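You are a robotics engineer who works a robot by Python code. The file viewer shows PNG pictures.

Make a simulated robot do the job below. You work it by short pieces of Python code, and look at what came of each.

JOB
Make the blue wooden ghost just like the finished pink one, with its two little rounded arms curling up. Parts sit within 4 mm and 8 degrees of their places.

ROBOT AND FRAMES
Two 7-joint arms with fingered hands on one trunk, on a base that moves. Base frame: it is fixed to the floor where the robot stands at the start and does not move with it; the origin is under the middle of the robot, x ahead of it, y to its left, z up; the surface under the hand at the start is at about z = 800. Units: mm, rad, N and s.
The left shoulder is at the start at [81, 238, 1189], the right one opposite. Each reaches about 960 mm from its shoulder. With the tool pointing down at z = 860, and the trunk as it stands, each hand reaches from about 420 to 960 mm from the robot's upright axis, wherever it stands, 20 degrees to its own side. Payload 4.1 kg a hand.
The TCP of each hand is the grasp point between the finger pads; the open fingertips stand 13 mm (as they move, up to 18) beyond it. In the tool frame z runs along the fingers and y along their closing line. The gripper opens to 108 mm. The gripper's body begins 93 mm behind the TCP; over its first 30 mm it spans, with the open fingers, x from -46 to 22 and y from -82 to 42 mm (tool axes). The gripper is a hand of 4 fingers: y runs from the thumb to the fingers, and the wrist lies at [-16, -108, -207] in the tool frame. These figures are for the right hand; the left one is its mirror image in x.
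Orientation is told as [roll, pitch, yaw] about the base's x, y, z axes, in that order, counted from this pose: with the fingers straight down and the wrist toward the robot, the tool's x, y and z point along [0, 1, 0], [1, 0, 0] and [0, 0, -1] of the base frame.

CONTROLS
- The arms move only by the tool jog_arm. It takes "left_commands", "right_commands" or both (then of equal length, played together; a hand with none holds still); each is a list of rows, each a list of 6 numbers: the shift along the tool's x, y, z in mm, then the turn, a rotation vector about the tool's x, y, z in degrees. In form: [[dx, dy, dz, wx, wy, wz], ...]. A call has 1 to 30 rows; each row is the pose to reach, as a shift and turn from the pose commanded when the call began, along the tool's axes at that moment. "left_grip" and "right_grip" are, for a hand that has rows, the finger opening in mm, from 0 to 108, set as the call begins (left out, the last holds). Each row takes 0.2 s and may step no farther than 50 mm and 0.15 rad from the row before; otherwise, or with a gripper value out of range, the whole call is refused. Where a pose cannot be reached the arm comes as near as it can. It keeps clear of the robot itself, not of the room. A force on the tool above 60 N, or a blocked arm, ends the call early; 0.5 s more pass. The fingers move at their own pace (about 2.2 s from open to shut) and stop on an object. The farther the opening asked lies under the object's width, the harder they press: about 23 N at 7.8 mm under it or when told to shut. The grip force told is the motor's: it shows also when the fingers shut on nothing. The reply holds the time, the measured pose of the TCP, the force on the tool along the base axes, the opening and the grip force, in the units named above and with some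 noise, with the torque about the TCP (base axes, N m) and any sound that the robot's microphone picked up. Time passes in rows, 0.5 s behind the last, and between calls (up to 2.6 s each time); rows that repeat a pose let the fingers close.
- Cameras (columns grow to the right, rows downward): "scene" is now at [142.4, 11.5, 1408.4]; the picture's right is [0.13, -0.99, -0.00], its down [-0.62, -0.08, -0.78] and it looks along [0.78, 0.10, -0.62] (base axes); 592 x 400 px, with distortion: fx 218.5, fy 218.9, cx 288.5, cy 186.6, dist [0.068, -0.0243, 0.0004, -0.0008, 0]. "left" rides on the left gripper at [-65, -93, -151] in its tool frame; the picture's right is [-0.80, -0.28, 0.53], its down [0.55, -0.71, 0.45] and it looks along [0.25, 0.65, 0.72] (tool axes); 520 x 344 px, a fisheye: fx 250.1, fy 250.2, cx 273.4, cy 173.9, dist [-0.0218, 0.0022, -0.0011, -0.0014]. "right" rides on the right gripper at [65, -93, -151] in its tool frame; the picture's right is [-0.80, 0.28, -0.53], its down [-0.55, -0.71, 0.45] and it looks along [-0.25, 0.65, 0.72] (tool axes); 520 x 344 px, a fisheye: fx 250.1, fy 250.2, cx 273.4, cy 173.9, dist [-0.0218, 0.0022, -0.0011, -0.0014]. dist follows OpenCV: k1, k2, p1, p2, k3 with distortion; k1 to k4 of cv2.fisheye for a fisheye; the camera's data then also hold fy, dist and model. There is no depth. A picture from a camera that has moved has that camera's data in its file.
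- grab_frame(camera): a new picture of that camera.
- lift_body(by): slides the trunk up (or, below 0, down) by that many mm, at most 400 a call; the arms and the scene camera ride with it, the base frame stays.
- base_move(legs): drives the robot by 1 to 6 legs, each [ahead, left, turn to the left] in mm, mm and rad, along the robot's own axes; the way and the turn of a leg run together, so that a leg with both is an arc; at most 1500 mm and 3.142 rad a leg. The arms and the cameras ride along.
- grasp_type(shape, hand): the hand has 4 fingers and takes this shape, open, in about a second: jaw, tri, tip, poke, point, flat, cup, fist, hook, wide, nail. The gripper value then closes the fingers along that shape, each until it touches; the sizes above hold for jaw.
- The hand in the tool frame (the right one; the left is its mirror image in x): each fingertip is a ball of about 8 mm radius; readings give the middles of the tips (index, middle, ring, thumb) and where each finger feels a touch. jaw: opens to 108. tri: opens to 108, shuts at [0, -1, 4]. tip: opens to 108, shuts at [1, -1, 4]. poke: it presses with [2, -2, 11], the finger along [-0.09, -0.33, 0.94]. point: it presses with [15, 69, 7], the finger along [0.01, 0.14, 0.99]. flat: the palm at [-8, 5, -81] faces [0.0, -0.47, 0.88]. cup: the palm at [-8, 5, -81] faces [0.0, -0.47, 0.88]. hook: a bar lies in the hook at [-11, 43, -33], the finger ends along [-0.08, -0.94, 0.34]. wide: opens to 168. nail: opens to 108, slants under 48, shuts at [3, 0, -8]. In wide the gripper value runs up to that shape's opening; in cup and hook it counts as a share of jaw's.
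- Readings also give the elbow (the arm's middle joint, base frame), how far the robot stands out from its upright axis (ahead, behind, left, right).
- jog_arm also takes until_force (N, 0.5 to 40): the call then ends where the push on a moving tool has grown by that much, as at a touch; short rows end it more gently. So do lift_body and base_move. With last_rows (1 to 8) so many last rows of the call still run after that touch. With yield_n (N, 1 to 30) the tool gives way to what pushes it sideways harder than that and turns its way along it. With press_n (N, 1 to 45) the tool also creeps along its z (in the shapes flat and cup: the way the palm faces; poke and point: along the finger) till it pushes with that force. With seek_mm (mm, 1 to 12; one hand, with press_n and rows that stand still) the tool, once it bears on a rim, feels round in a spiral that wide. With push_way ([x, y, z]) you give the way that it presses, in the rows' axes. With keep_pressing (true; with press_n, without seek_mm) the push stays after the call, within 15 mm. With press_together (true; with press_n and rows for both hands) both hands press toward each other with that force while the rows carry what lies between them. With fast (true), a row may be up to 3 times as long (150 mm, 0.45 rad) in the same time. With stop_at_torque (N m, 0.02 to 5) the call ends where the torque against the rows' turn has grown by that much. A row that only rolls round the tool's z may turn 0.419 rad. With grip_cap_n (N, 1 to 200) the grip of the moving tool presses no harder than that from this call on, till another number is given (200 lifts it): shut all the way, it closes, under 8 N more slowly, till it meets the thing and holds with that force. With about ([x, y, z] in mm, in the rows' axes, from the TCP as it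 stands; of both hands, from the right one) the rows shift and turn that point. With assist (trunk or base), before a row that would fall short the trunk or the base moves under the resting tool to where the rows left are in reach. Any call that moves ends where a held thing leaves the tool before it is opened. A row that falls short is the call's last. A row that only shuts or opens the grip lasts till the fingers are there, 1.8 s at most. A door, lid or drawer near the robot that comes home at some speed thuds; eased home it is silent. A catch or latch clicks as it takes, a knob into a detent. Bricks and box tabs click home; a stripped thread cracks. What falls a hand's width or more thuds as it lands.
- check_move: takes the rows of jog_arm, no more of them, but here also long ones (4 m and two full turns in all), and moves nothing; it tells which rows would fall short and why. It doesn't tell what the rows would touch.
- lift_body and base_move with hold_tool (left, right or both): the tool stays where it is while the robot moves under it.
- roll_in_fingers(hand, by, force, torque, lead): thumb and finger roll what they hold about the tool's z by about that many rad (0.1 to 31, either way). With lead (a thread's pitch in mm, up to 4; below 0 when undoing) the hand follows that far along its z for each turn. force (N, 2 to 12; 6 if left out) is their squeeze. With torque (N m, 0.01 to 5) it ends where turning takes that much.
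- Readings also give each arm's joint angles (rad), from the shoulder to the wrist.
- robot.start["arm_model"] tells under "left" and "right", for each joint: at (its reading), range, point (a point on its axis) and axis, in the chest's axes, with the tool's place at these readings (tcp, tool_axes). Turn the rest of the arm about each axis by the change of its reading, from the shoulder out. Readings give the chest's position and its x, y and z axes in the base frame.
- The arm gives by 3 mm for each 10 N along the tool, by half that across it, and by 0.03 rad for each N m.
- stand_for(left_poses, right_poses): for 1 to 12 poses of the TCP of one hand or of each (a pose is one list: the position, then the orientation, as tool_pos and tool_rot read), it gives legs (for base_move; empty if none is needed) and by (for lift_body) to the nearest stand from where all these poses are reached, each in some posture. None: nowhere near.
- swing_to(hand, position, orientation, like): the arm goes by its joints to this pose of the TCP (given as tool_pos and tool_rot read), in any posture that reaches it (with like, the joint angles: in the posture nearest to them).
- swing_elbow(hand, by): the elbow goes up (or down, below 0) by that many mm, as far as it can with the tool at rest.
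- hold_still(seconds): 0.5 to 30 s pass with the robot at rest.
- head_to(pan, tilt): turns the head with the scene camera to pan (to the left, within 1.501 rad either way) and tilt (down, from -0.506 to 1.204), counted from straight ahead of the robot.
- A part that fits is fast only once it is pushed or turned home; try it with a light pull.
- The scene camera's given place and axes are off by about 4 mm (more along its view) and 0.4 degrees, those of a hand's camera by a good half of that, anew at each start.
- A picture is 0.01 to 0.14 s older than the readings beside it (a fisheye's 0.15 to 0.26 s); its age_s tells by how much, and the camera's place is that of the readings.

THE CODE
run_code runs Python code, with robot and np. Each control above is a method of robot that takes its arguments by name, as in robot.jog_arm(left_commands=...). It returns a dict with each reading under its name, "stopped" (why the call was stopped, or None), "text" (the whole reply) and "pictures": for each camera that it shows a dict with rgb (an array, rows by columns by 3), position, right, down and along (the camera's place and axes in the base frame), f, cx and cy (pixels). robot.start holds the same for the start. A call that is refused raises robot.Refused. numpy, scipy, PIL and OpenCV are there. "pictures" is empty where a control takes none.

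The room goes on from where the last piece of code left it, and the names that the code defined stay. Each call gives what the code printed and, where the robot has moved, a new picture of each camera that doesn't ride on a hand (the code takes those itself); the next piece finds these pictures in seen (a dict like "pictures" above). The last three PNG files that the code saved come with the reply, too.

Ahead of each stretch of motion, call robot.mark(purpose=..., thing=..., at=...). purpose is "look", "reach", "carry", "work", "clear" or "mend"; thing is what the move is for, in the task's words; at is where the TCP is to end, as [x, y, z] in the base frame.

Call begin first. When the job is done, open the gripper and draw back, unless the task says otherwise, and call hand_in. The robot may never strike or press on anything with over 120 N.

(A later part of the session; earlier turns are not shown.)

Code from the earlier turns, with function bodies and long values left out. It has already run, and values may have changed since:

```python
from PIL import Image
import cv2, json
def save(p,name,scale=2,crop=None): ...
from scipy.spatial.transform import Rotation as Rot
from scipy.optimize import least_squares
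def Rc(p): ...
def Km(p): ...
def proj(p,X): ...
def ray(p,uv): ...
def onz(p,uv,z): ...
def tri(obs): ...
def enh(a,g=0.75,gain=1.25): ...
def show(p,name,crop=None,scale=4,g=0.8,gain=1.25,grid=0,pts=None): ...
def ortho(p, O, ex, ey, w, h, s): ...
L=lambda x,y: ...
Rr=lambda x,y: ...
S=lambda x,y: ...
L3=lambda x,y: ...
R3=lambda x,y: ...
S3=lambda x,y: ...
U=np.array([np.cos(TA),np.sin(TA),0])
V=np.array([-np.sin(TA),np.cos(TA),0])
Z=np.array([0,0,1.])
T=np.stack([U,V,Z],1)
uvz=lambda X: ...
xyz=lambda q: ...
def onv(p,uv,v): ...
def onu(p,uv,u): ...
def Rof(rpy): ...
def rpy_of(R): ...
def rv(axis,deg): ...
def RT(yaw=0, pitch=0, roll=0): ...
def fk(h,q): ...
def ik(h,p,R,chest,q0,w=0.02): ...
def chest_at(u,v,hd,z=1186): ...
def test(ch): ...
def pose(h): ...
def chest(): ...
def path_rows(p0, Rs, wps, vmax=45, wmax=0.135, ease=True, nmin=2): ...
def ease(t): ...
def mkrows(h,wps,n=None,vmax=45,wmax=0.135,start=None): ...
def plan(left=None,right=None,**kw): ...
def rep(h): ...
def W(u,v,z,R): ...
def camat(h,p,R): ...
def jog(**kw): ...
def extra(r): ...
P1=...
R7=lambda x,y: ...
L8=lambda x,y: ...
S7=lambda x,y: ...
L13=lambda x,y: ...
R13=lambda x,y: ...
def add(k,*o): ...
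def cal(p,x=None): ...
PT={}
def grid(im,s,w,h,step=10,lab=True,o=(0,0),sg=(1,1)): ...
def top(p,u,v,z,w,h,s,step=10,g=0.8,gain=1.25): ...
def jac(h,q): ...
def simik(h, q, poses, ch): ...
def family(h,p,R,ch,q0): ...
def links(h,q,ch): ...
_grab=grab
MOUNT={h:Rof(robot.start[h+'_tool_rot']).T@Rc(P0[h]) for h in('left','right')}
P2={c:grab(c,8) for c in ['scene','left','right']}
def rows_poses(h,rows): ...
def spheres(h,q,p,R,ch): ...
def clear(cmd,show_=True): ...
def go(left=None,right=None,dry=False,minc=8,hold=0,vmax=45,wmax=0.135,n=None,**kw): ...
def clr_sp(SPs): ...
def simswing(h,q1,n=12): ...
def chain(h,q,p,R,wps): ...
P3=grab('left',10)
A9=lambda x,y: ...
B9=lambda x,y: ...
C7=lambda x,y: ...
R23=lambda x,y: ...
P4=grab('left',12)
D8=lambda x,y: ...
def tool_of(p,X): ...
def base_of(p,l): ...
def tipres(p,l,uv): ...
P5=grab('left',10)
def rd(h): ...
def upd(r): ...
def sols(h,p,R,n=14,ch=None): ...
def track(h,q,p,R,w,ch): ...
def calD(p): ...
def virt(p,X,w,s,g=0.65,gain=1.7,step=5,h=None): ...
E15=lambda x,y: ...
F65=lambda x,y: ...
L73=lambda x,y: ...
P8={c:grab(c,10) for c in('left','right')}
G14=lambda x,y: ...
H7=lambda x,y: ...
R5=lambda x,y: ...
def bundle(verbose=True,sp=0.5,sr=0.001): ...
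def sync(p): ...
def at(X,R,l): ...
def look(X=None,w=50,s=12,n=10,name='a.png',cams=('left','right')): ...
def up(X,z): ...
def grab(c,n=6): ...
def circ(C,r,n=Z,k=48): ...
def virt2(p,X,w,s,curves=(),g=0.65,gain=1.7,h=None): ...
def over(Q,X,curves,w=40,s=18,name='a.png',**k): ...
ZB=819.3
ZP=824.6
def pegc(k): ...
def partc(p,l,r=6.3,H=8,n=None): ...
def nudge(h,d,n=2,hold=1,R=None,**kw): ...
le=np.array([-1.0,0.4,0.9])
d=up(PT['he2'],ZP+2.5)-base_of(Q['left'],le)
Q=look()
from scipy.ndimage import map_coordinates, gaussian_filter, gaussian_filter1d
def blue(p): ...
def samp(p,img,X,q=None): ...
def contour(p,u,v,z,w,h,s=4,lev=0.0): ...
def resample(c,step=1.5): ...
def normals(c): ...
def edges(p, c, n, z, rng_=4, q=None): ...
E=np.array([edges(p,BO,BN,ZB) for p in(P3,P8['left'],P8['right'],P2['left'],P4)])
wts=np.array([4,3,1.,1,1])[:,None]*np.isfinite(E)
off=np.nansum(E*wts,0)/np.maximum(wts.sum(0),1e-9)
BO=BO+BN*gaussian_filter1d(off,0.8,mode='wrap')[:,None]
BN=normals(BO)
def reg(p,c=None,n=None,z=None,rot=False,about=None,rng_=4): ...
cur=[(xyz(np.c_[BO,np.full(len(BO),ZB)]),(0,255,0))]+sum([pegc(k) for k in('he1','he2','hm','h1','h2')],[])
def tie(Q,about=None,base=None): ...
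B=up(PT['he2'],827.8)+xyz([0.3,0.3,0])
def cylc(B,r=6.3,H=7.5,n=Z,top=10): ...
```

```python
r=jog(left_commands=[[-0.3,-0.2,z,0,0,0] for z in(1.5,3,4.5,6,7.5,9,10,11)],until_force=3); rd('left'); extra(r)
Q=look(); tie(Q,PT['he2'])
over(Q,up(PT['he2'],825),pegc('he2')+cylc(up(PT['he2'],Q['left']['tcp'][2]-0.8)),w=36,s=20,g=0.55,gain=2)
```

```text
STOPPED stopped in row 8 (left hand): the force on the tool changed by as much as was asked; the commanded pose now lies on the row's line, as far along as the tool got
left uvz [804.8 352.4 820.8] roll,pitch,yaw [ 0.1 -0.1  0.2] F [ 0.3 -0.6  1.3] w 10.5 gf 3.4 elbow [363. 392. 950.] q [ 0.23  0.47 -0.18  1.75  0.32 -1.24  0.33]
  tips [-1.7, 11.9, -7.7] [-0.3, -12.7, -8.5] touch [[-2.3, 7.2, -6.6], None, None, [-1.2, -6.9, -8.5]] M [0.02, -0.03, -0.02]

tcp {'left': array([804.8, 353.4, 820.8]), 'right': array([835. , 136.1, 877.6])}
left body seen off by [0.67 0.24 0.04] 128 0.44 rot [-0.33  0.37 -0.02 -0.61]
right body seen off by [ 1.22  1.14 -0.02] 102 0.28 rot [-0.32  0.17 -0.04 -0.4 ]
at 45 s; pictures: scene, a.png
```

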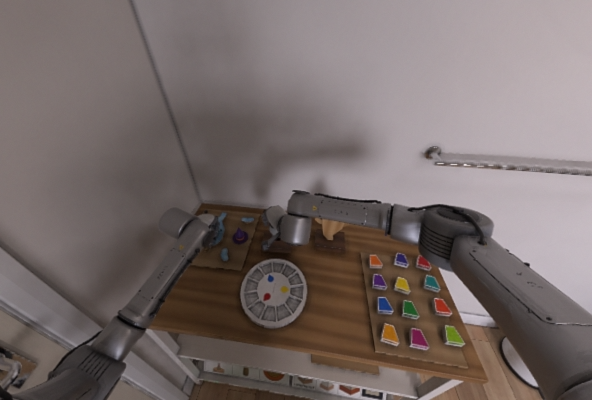

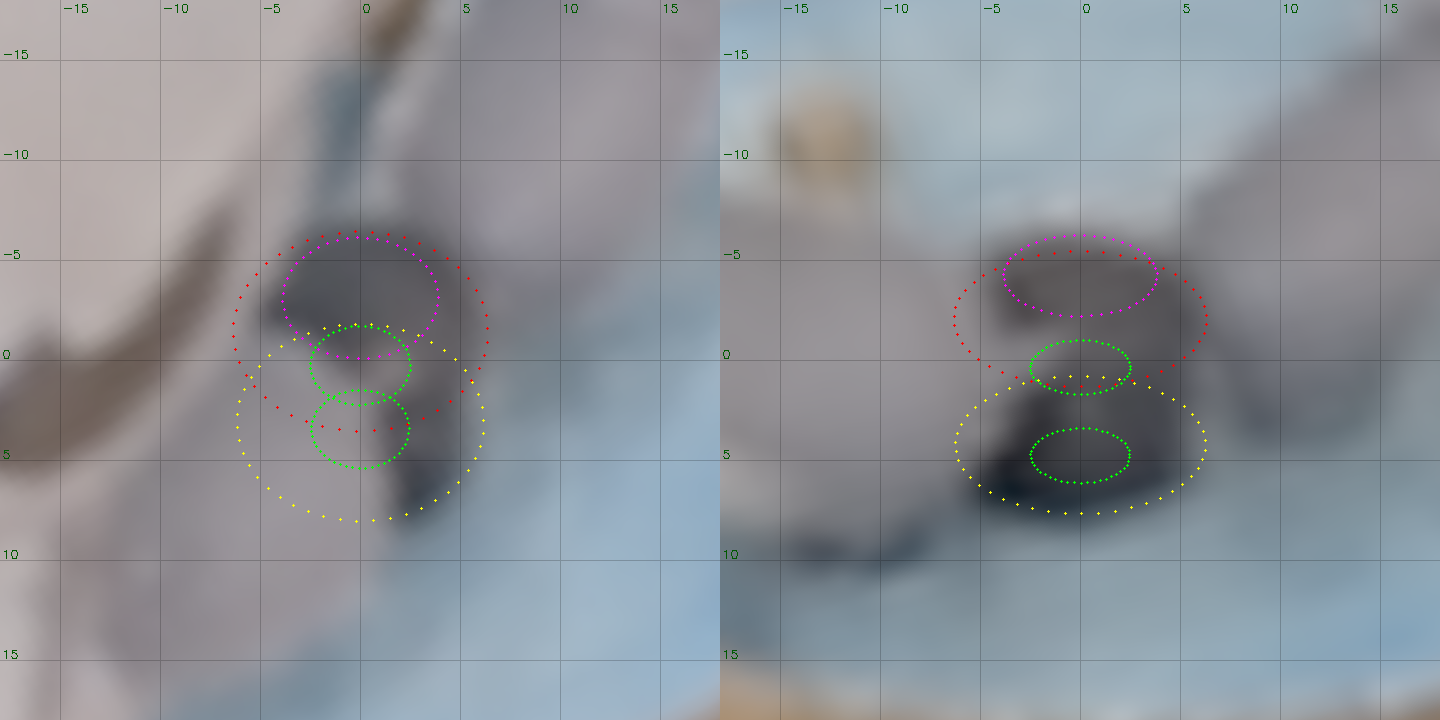

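```python
robot.mark(purpose='work',thing='first black eye',at=xyz([805,353,820]).tolist())
r=jog(left_commands=[[0]*6]*4,press_n=10); rd('left'); print(r['text'][-500:]); print([k for k in r.keys() if not k.startswith(('left','right'))])
Q=look(); tie(Q,PT['he2'])
over(Q,up(PT['he2'],825),pegc('he2')+cylc(up(PT['he2'],ZB)),w=36,s=20,g=0.55,gain=2)
```

```text
left uvz [805.2 352.1 819.8] roll,pitch,yaw [-0.1  0.1  0.3] F [-0.3  1.2  9.2] w 12.2 gf 4.7 elbow [366. 392. 951.] q [ 0.23  0.46 -0.18  1.74  0.31 -1.23  0.33]
  tips [-3.0, 12.0, -8.7] [-0.3, -12.7, -8.5] touch [[-4.7, 7.9, -4.2], None, None, [-3.1, -7.7, -5.6]] M [-0.04, 0.0, -0.01]
[-2.1, -27.3, 3.0]]
right_joint angles: [1.201, 0.347, -1.367, 1.395, -2.744, 0.78, -2.007]
right_elbow: [565.9, -377.0, 1162.0]
left joints allow a turn about the tool's z of: [3.491, -1.745]
trunk travel left (down, up): [-786.0, 154.0]
robot x, y, heading: [170.8, -39.3, -0.176]
stands out: [722.0, 289.0, 477.0, 329.0]
chest position: [173.0, -38.8, 1278.6]
chest axes: [[0.9848, -0.1738, -0.0031], [0.1738, 0.9848, -0.0008], [0.0032, 0.0003, 1.0]]
head pan, tilt: [0.129, 0.667]
stops so far: 1
['stopped', 'text', 't', 'trunk travel left (down, up)', 'robot x, y, heading', 'stands out', 'chest position', 'chest axes', 'head pan, tilt', 'stops so far', 'pictures']
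tcp {'left': array([803.7, 354.3, 819.9]), 'right': array([834.7, 135.9, 877.7])}
left body seen off by [-0.05  1.24  0.04] 124 0.35 rot [-0.26  0.31 -0.   -0.49]
right body seen off by [ 0.89  0.16 -0.04] 104 0.42 rot [-0.42  0.17 -0.1  -0.5 ]
at 46 s; pictures: scene, a.png
```

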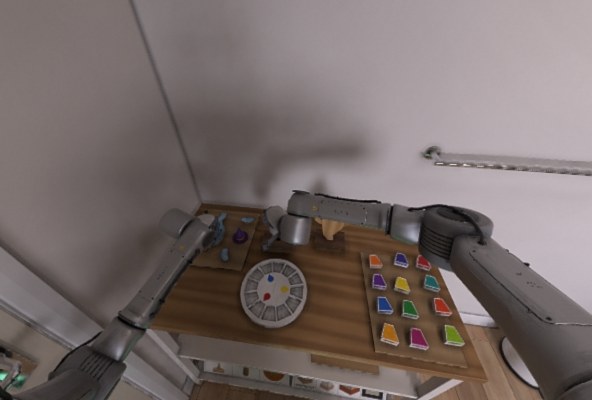

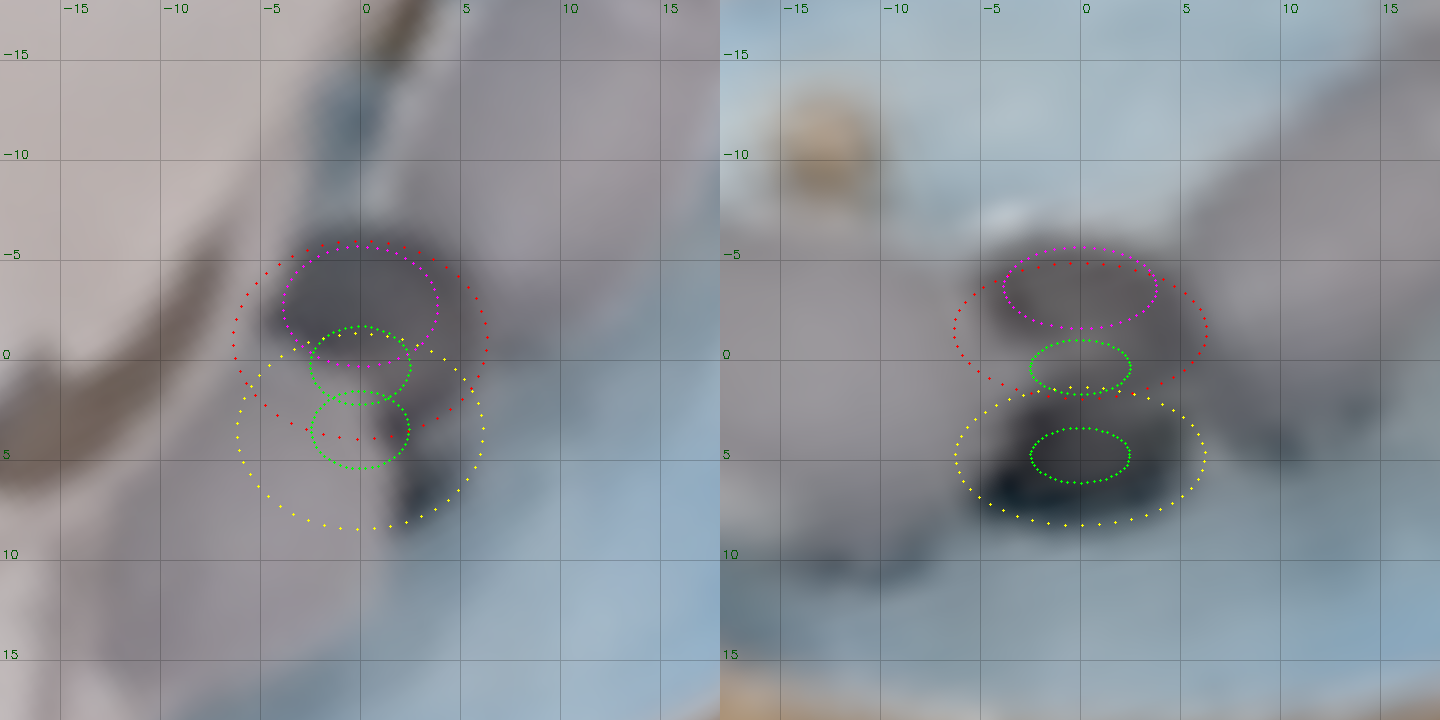

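```python
Qa=Q
r=nudge('left',[0,0,5.0],n=2,hold=2)
Q=look()
for c in Q: Q[c]['D']=Qa[c]['D'].copy() if c=='right' else np.zeros(6)
print(reg(Q['right'],rot=True,about=PT['he2']))
cur=[(xyz(np.c_[BO,np.full(len(BO),ZB)]),(0,255,0))]+cylc(up(PT['he2'],ZB))
Image.fromarray(np.vstack([virt2(q['right'],xyz([815,360,ZB]),130,10,cur,h=60) for q in(Qa,Q)])).save('a.png')
```

```text
left uvz [804.3 352.4 820.9] roll,pitch,yaw [ 0.  -0.2  0.3] F [ 0.  -0.1  1.9] w 9.9 gf 3.6 elbow [364. 390. 948.] q [ 0.23  0.47 -0.18  1.75  0.32 -1.24  0.33]
  tips [-2.1, 12.4, -7.5] [-0.3, -12.7, -8.5] touch [[-2.8, 8.1, -5.0], None, None, [-1.2, -6.2, -8.7]] M [0.01, 0.0, -0.02]

tcp {'left': array([803.6, 354.6, 821.3]), 'right': array([835. , 135.9, 877.9])}
(array([-0.37,  0.61, -0.08, -0.67]), 105, 0.3113011265992309)
at 47 s; pictures: scene, a.png
```

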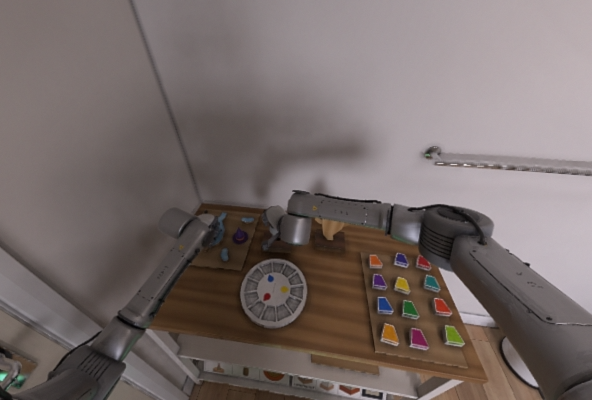

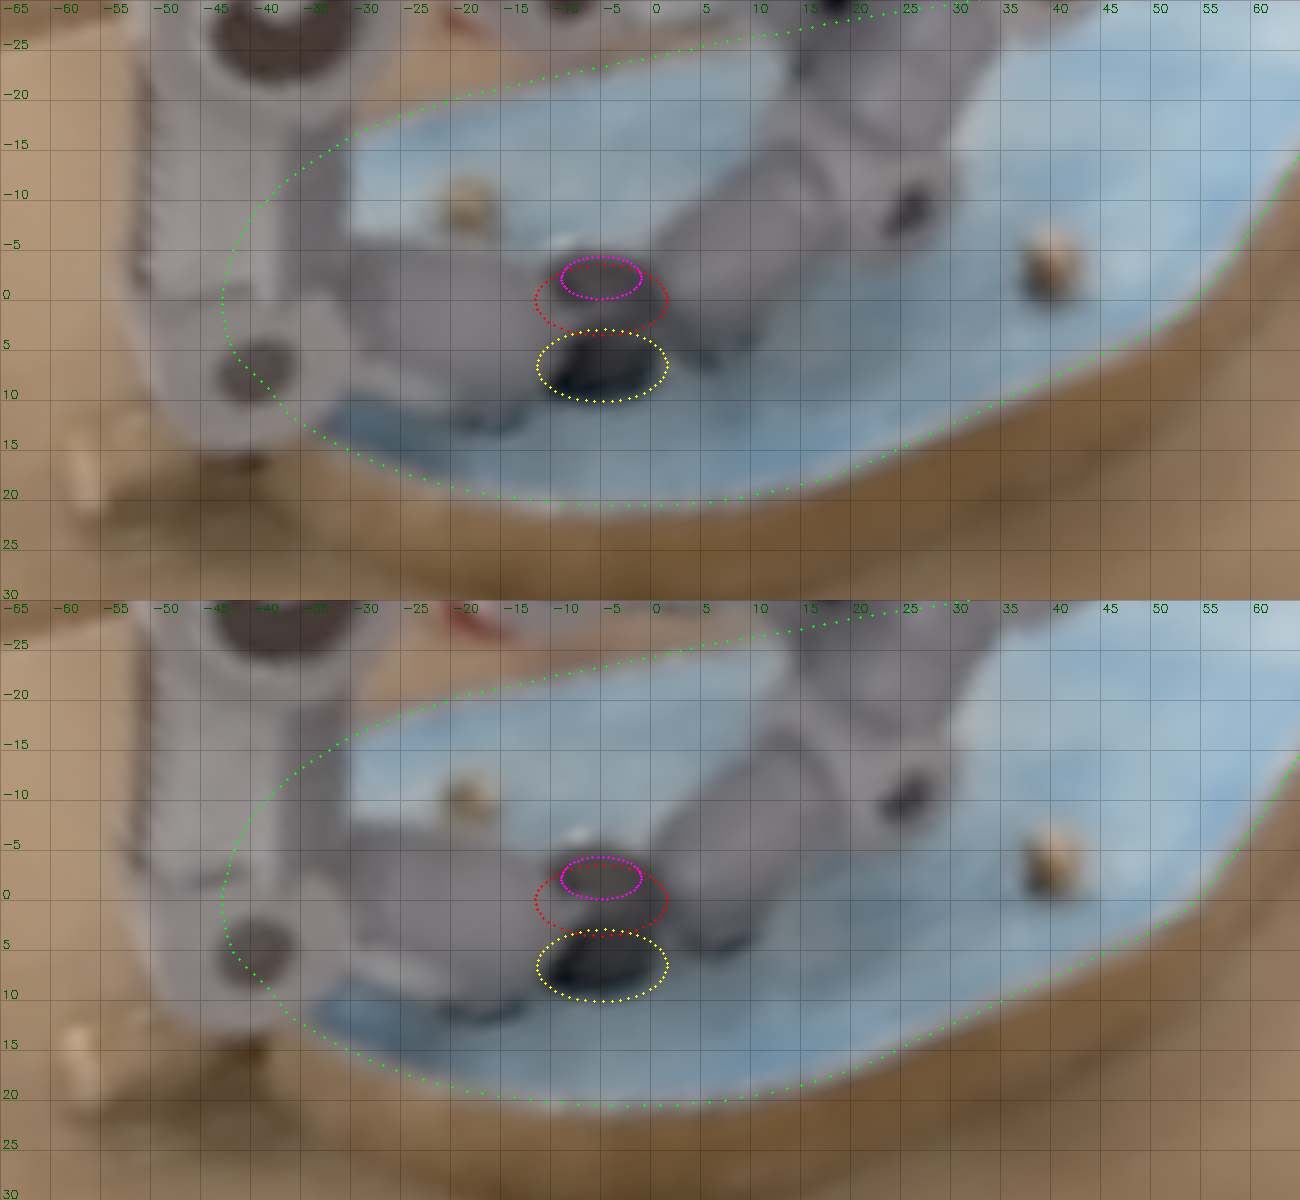

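```python
Qb=Q
r=nudge('left',[0,0,3.0],n=2,hold=2)
Q=look()
for c in Q: Q[c]['D']=Qa[c]['D'].copy() if c=='right' else np.zeros(6)
print(reg(Q['right'],rot=True,about=PT['he2']))
Image.fromarray(np.vstack([virt2(q['right'],xyz([815,360,ZB]),130,10,cur,h=60) for q in(Qb,Q)])).save('a.png')
```

```text
left uvz [805.  351.8 822.8] roll,pitch,yaw [ 0.  -0.2  0.3] F [ 0.5  0.7 -0.5] w 9.8 gf 3.0 elbow [364. 390. 948.] q [ 0.23  0.47 -0.18  1.76  0.32 -1.25  0.33]
  tips [-2.4, 13.0, -6.3] [-0.3, -12.7, -8.5] touch [[-0.8, 6.9, -7.5], None, None, [-1.2, -6.9, -7.7]] M [0.0, -0.03, -0.01]

tcp {'left': array([804.3, 354.7, 821.9]), 'right': array([835.1, 136. , 877.6])}
(array([-0.7 ,  1.05, -0.04, -0.84]), 106, 0.28738256664962614)
at 49 s; pictures: scene, a.png
```

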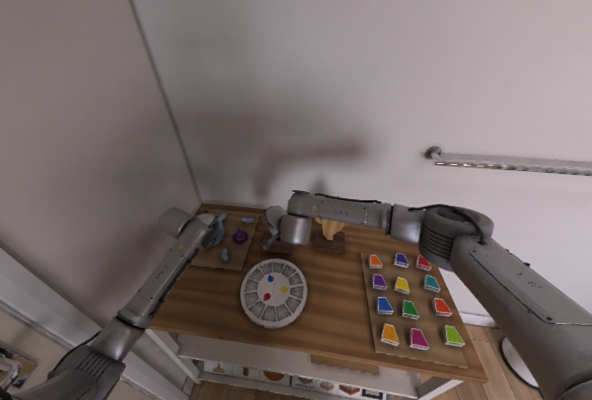

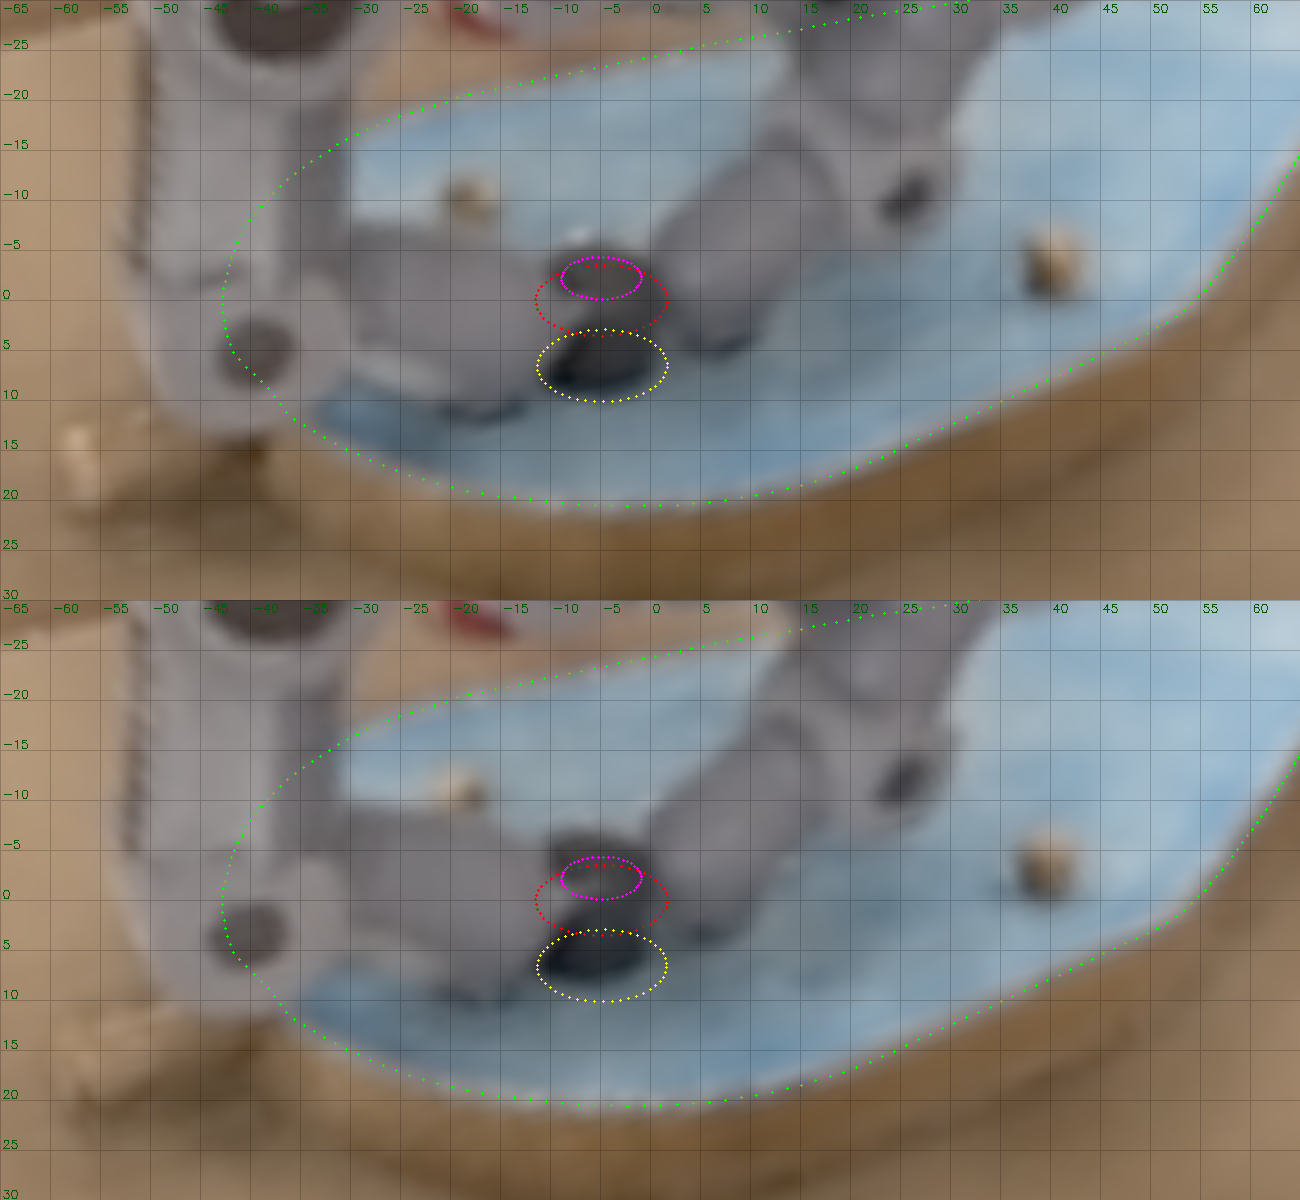

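```python
r=jog(left_commands=[[0,0,1.5,0,0,0],[0,0,2,0,0,0],[0,0,2,0,0,0],[0,0,-4,0,0,0],[0,0,-10,0,0,0]],left_grip=20); rd('left')
r=jog(left_commands=[[0.8,0.3,0,0,0,0]]*3,left_grip=0,grip_cap_n=10); rd('left')
Q=look(up(PT['he2'],828),50,14)
```

```text
left uvz [805.6 351.4 832.8] roll,pitch,yaw [ 0.  -0.2  0.3] F [ 0.  -1.3  0.4] w 18.9 gf 0.1 elbow [369. 394. 956.] q [ 0.23  0.47 -0.17  1.77  0.32 -1.28  0.33]
  tips [-1.4, 18.3, -7.3] [-1.0, -17.9, -8.6] touch None M [0.0, -0.03, -0.01]
left uvz [805.1 353.2 833.4] roll,pitch,yaw [ 0.  -0.2  0.3] F [0.3 0.5 0.2] w 0.0 gf 10.0 elbow [369. 394. 956.] q [ 0.23  0.47 -0.17  1.77  0.33 -1.28  0.33]
  tips [-4.2, 4.4, -8.4] [-3.6, -6.3, -8.9] touch None M [0.0, -0.02, 0.0]
tcp {'left': array([804.3, 354.5, 833.3]), 'right': array([835.1, 136. , 877.5])}
at 52 s; pictures: scene, a.png
```

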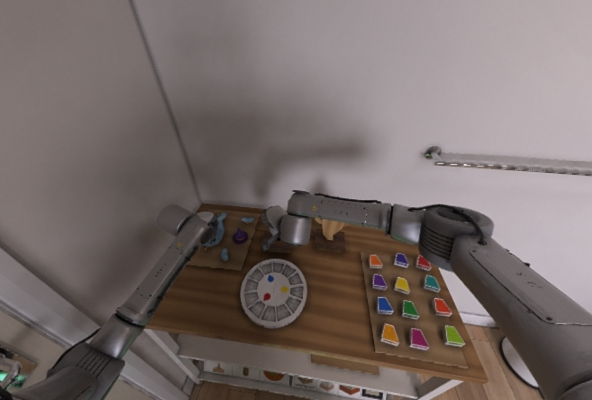

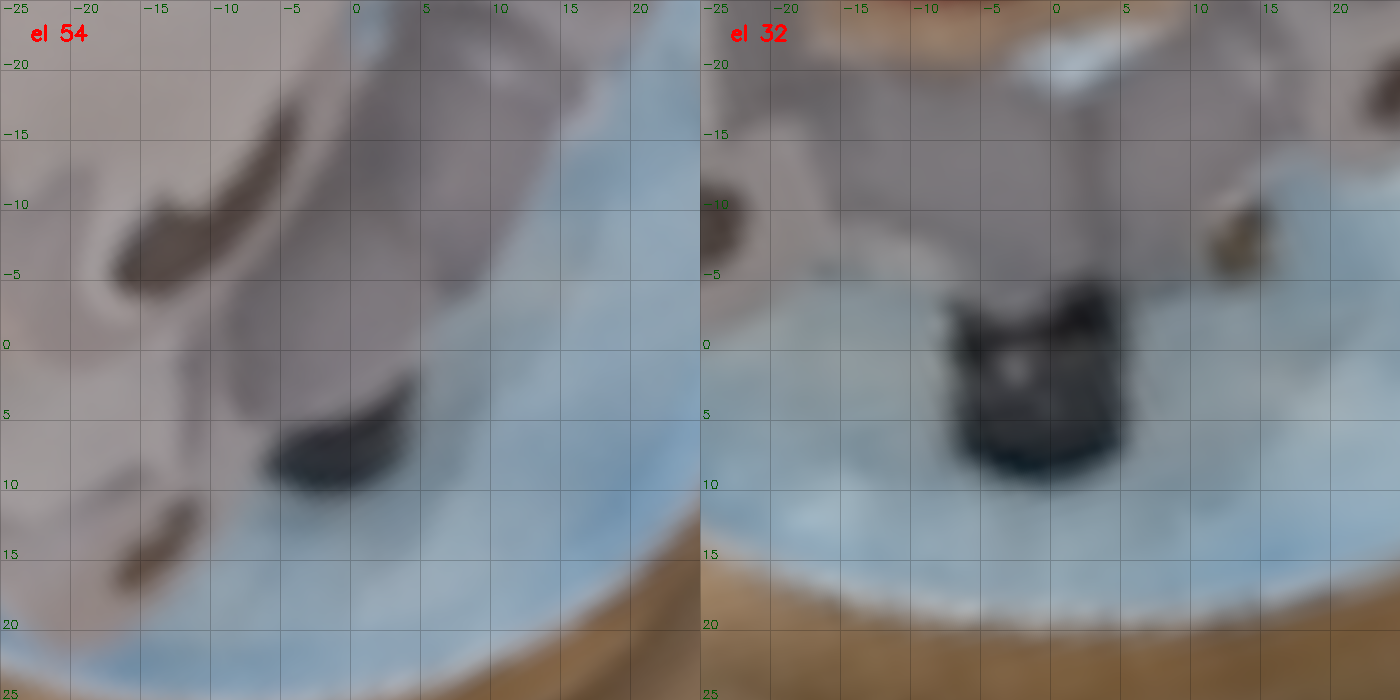

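```python
Qc=Q
r=jog(left_commands=[[2.6,0.8,1,0,0,0]]+[[2.6,0.8,z,0,0,0] for z in(2.5,4,5.5,7,8.5,10,11.5,13)],until_force=15); rd('left'); print(r['text'][-300:])
Q=look()
for q in(Q,Qc): q['right']['D']=Qa['right']['D'].copy()
Image.fromarray(np.hstack([virt2(q['right'],xyz([805,352,826]),44,16,cur) for q in(Qc,Q)])).save('a.png')
```

```text
STOPPED stopped in row 9 (left hand): the force on the tool changed by as much as was asked; the commanded pose now lies on the row's line, as far along as the tool got
left uvz [808.2 356.1 831.7] roll,pitch,yaw [0.  0.3 0.3] F [1.6 1.4 2.8] w 0.0 gf 9.7 elbow [367. 397. 954.] q [ 0.23  0.48 -0.17  1.76  0.33 -1.26  0.33]
  tips [-4.2, 4.4, -8.4] [-3.6, -6.3, -8.9] touch None M [-0.03, 0.01, -0.01]
s: [[0.9848, -0.1739, -0.0038], [0.1739, 0.9848, -0.0012], [0.004, 0.0005, 1.0]]
head pan, tilt: [0.129, 0.667]
heard: snap
stops so far: 1
stopped in row 9 (left hand): the force on the tool changed by as much as was asked; the commanded pose now lies on the row's line, as far along as the tool got
tcp {'left': array([806.9, 357.3, 831.8]), 'right': array([834.9, 136.2, 878. ])}
at 54 s; pictures: scene, a.png
```

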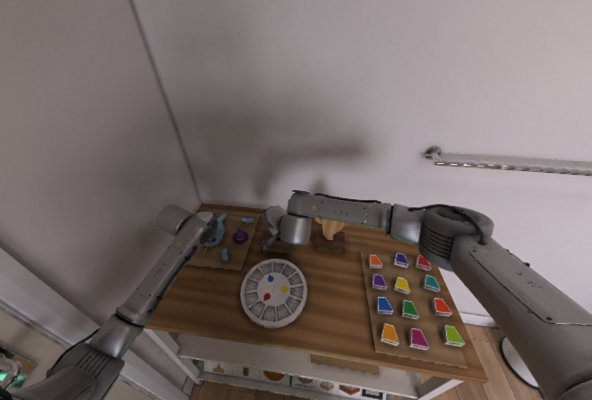

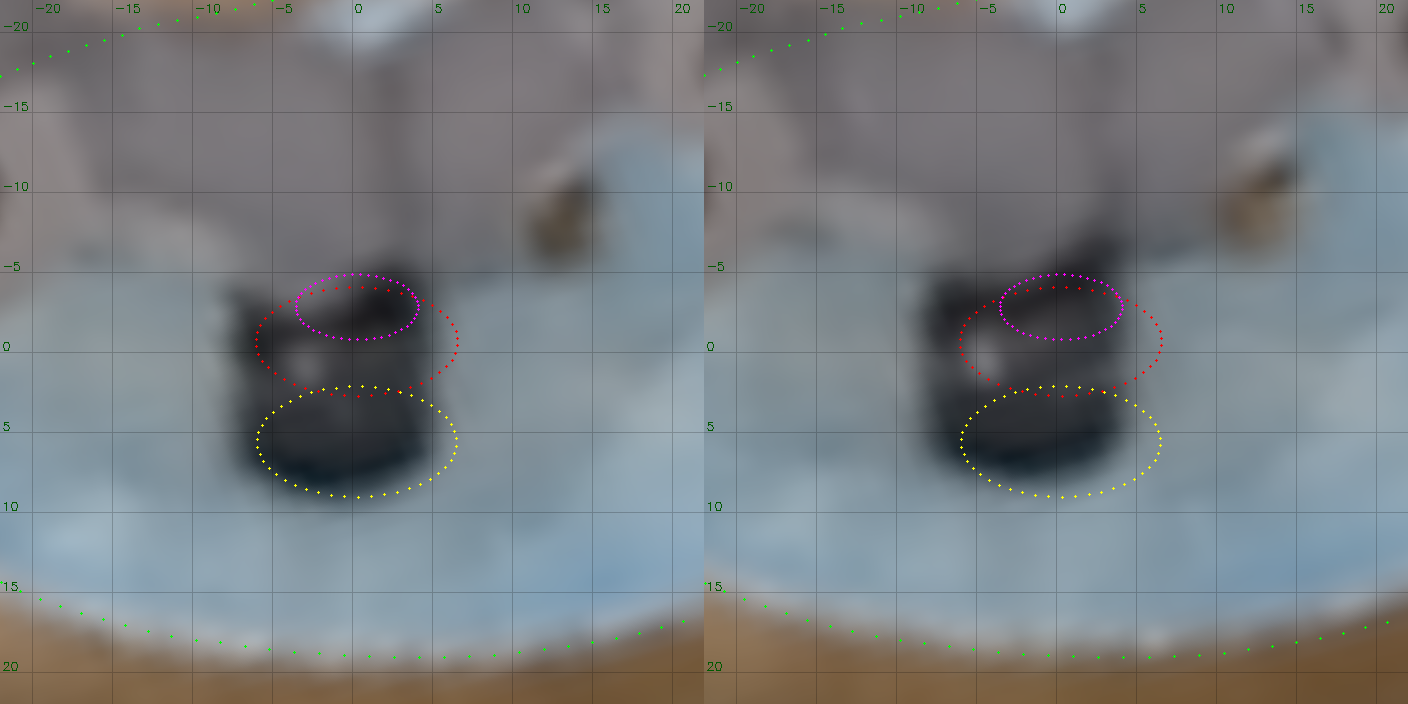

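```python
def extra(r):
    keys=tuple(k+':' for k in r.keys())
    o=[l for l in r['text'].split('\n') if l and(not l.startswith(keys) or l.startswith('heard'))]
    if o: print('\n'.join(o))
_upd=upd
def upd(r):
    if 'heard' in r: print('HEARD',r['heard'])
    return _upd(r)
ZA=818.3
def refine(c,pics,z,it=2):
    for i in range(it):
        n=normals(c); E=np.array([edges(p,c,n,z) for p in pics]); off=np.nan_to_num(np.nanmean(E,0)); c=resample(c+n*gaussian_filter1d(off,0.6,mode='wrap')[:,None],1.0)
    return c
A1=refine(resample(contour(P3,750,294,ZA,70,80),1.0),[P3],ZA)
A2=refine(resample(contour(P4,922,256,ZA,90,60),1.0),[P4],ZA)
for nme,c,ps in(('a1',A1,(P3,P8['left'],P2['left'],P8['right'])),('a2',A2,(P3,P4,P5,P2['left'],P8['right']))):
    for p in ps: print(nme,reg(p,c,normals(c),ZA))
from scipy.spatial import cKDTree
def rot2(a): a=np.radians(a); return np.array([[np.cos(a),-np.sin(a)],[np.sin(a),np.cos(a)]])
def icp(a,b,x0,mirror=False):
    a=a-a.mean(0); 
    if mirror: a=a*[1,-1]
    bb=resample(b,0.1); tr=cKDTree(bb); nb=normals(bb)
    def f(x):
        y=a@rot2(x[2]).T+x[:2]; d,i=tr.query(y); return ((y-bb[i])*nb[i]).sum(1)
    s=least_squares(f,x0,diff_step=None,x_scale=[1,1,3]); return s.x,np.sqrt(np.mean(s.fun**2))
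for m in(False,True):
    print('mirror',m,min((icp(A1,A2,np.r_[A2.mean(0),a],m) for a in range(0,360,30)),key=lambda t:t[1]))
def plotc(cs,name,w=70,s=10):
    ims=[]
    for grp in cs:
        im=np.full((w*s,w*s,3),255,np.uint8); c0=grp[0][0].mean(0)
        for c,col in grp:
            xy=np.stack([(c0[1]-c[:,1]+w/2)*s,(c0[0]-c[:,0]+w/2)*s],1); cv2.polylines(im,[np.round(xy*16).astype(np.int32)],True,col,1,cv2.LINE_AA,4)
        ims.append(grid(im,s,w,w,5,o=(c0[1],c0[0]),sg=(-1,-1)))
    Image.fromarray(np.hstack(ims)).save(name)
Image.fromarray(np.hstack([top(P3,750,294,ZA,70,70,11,5),top(P4,922,256,ZA,70,70,11,5)])).save('a.png')
g=[]
for m in(False,True):
    x,e=min((icp(A1,A2,np.r_[A2.mean(0),a],m) for a in range(0,360,30)),key=lambda t:t[1]); a=(A1-A1.mean(0))*([1,-1] if m else 1)
    g.append([(A2,(0,0,255)),(a@rot2(x[2]).T+x[:2],(255,0,0))])
plotc(g,'b.png',70,11)
```

```text
a1 (array([-0., -0.,  0.]), 133, 0.003123520368250764)
a1 (array([ 0.03, -0.13, -0.05]), 133, 0.0870145011974625)
a1 (array([-0.64, -0.55,  0.23]), 133, 0.25219560822746984)
a1 (array([-0.48, -1.74, -0.5 ]), 133, 0.36408801741116364)
a2 (array([0.05, 0.53, 0.07]), 132, 0.12567745332949148)
a2 (array([-0.,  0.,  0.]), 132, 0.0022107354830829943)
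a2 (array([ 0.14, -0.74, -0.02]), 132, 0.08849070611563448)
a2 (array([0.66, 0.6 , 0.54]), 108, 0.5163299358730962)
a2 (array([-0.35, -1.15, -0.02]), 96, 0.27696247405977215)
mirror False (array([923.83, 256.93,  70.08]), np.float64(0.4077983409624741))
mirror True (array([923.86, 256.43, 298.53]), np.float64(0.1894834122882548))
at 54 s; pictures: a.png, b.png
```

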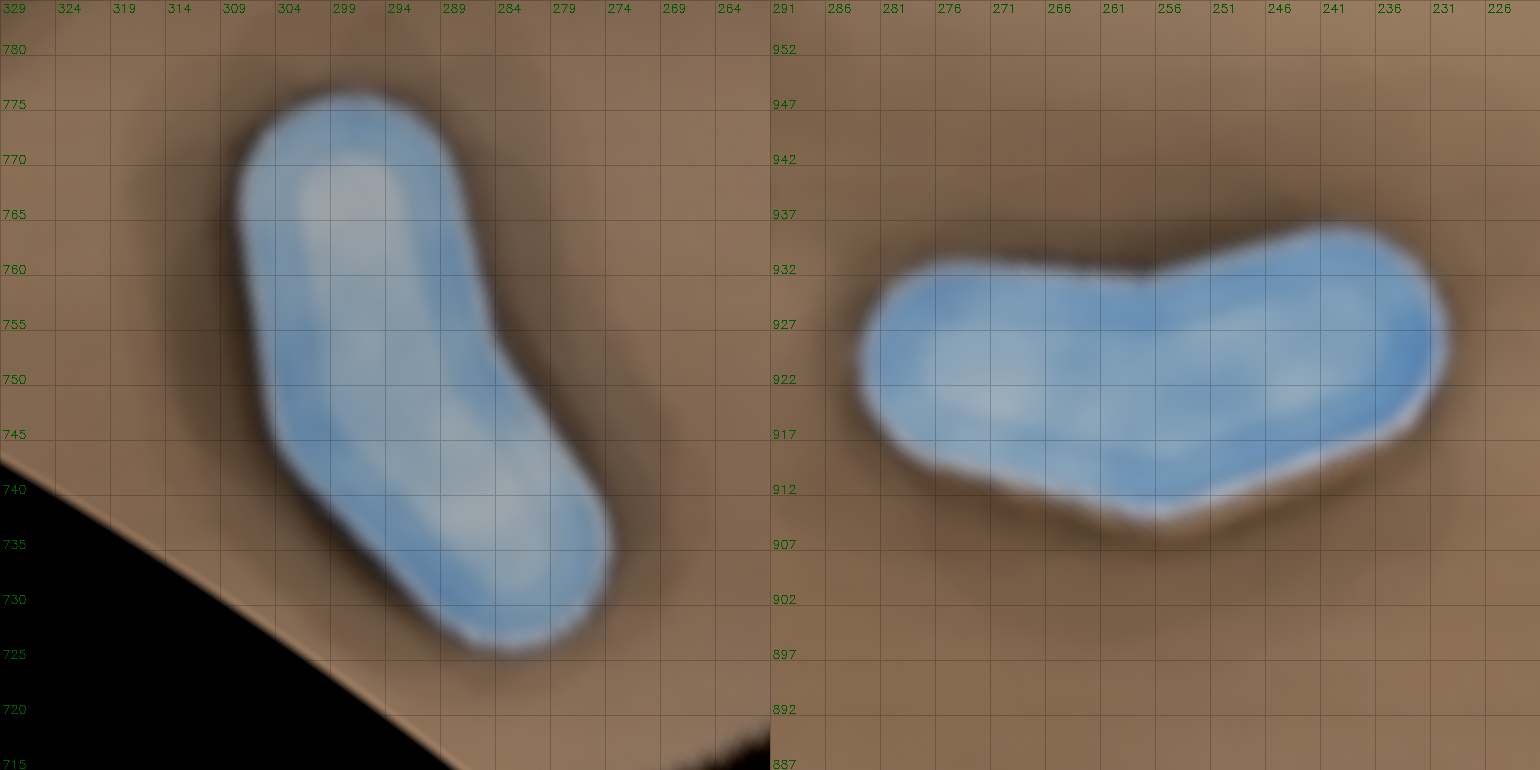

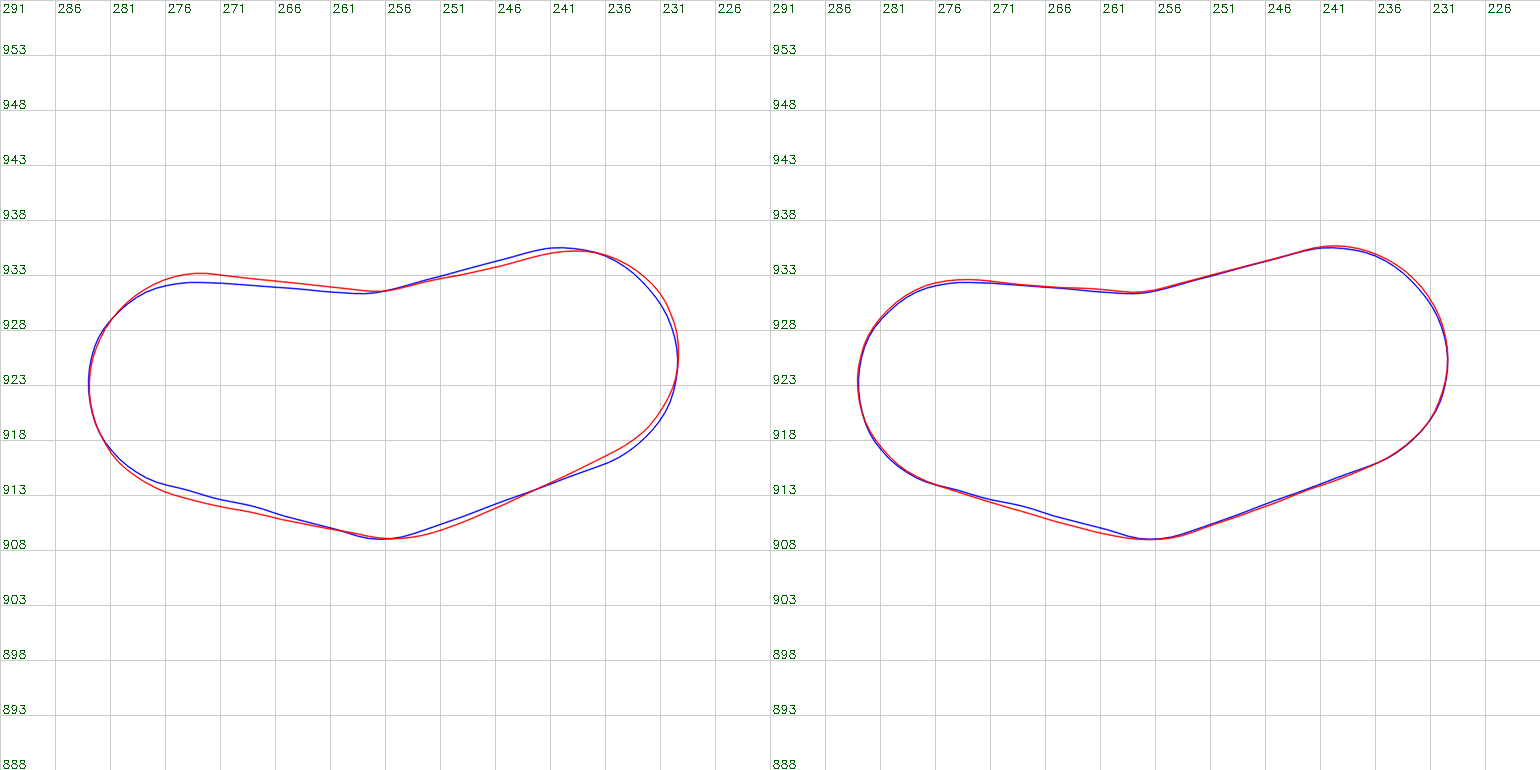

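```python
UT=928.0  # line where the body meets the base
def b2m(c,x,d):  # lying (u,v) -> model pose; d: depth behind the back face
    c=np.atleast_2d(c); lat=c[:,1]-366.2; hgt=UT-c[:,0]
    Rm=T@rv(Z,x[3])@rv([1,0,0],x[4])@rv([0,1,0],x[5])
    return xyz(x[:3])+np.c_[np.full(len(c),d),lat,hgt]@Rm.T
xm=np.array([857.0,-86.3,826.3,-1,0,0])
def mview(p,x,d,curves,s=7,w=150,h=170,cz=80):
    O=b2m([UT-cz,366.2],x,d)[0]; ex=b2m([UT-cz,365.2],x,d)[0]-O; ey=b2m([UT-cz+1,366.2],x,d)[0]-O
    im=grid(enh(ortho(calD(p),O,ex,ey,w,h,s),0.9,1.2),s,w,h,10,o=(0,cz),sg=(1,-1))
    for c,col in curves:
        for a in np.atleast_2d(c): cv2.circle(im,(int(round((366.2-a[1]+w/2)*s)),int(round((a[0]-(UT-cz)+h/2)*s))),1,col,-1)
    return im
def fitmodel(p,x0):
    a=p['rgb'].astype(float); gr=[gaussian_filter(a[...,i],0.5) for i in range(3)]
    sel=(BO[:,0]>795)&(BO[:,0]<926); c=BO[sel]; n=BN[sel]; x=x0.copy()
    for it,rg_ in enumerate((3.5,2.5,1.6)):
        t=np.arange(-rg_,rg_+.01,0.1); pts_=(c[:,None]+n[:,None]*t[None,:,None]).reshape(-1,2)
        X=b2m(pts_,x,0); G=sum(np.gradient(samp(p,g_,X).reshape(len(c),-1),axis=1)**2 for g_ in gr)
        j=G.argmax(1); ok=(j>0)&(j<len(t)-1)&(G.max(1)>2); uv=proj(calD(p),b2m(c+n*t[j][:,None],x,0))[ok]
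        def f(y):
            a0=proj(calD(p),b2m(c[ok],y,0)); a1=proj(calD(p),b2m(c[ok]+np.c_[-n[ok,1],n[ok,0]],y,0)); tt=a1-a0; tt/=np.linalg.norm(tt,axis=1)[:,None]
            return np.r_[((uv-a0)*np.c_[tt[:,1],-tt[:,0]]).sum(1)/0.4,(y-x0)/np.array([3,3,3,1,1,1])]
        s=least_squares(f,x,loss='soft_l1'); x=s.x
    print(x,ok.sum(),np.std(s.fun)*.4); return x
xm1=fitmodel(P1['right'],xm); xm2=fitmodel(P2['right'],xm)
pg=np.array([uvz(PT[k])[:2] for k in('h1','h2')])
Image.fromarray(np.hstack([mview(P1['right'],xm1,0,[(BO,(0,255,0))],s=5.5),mview(P2['right'],xm2,0,[(BO,(0,255,0))],s=5.5)])).save('a.png')
Image.fromarray(np.vstack([mview(P1['right'],xm1,12,[(pg,(255,0,0))],s=11,h=60,cz=85),mview(P2['right'],xm2,12,[(pg,(255,0,0))],s=11,h=60,cz=85)])).save('b.png')
```

```text
[854.71 -85.1  827.2   -0.69  -0.03   2.94] 175 0.3865732864485427
[856.47 -85.38 827.09   0.22   0.15   1.68] 170 0.29547634349778035
at 54 s; pictures: a.png, b.png
```

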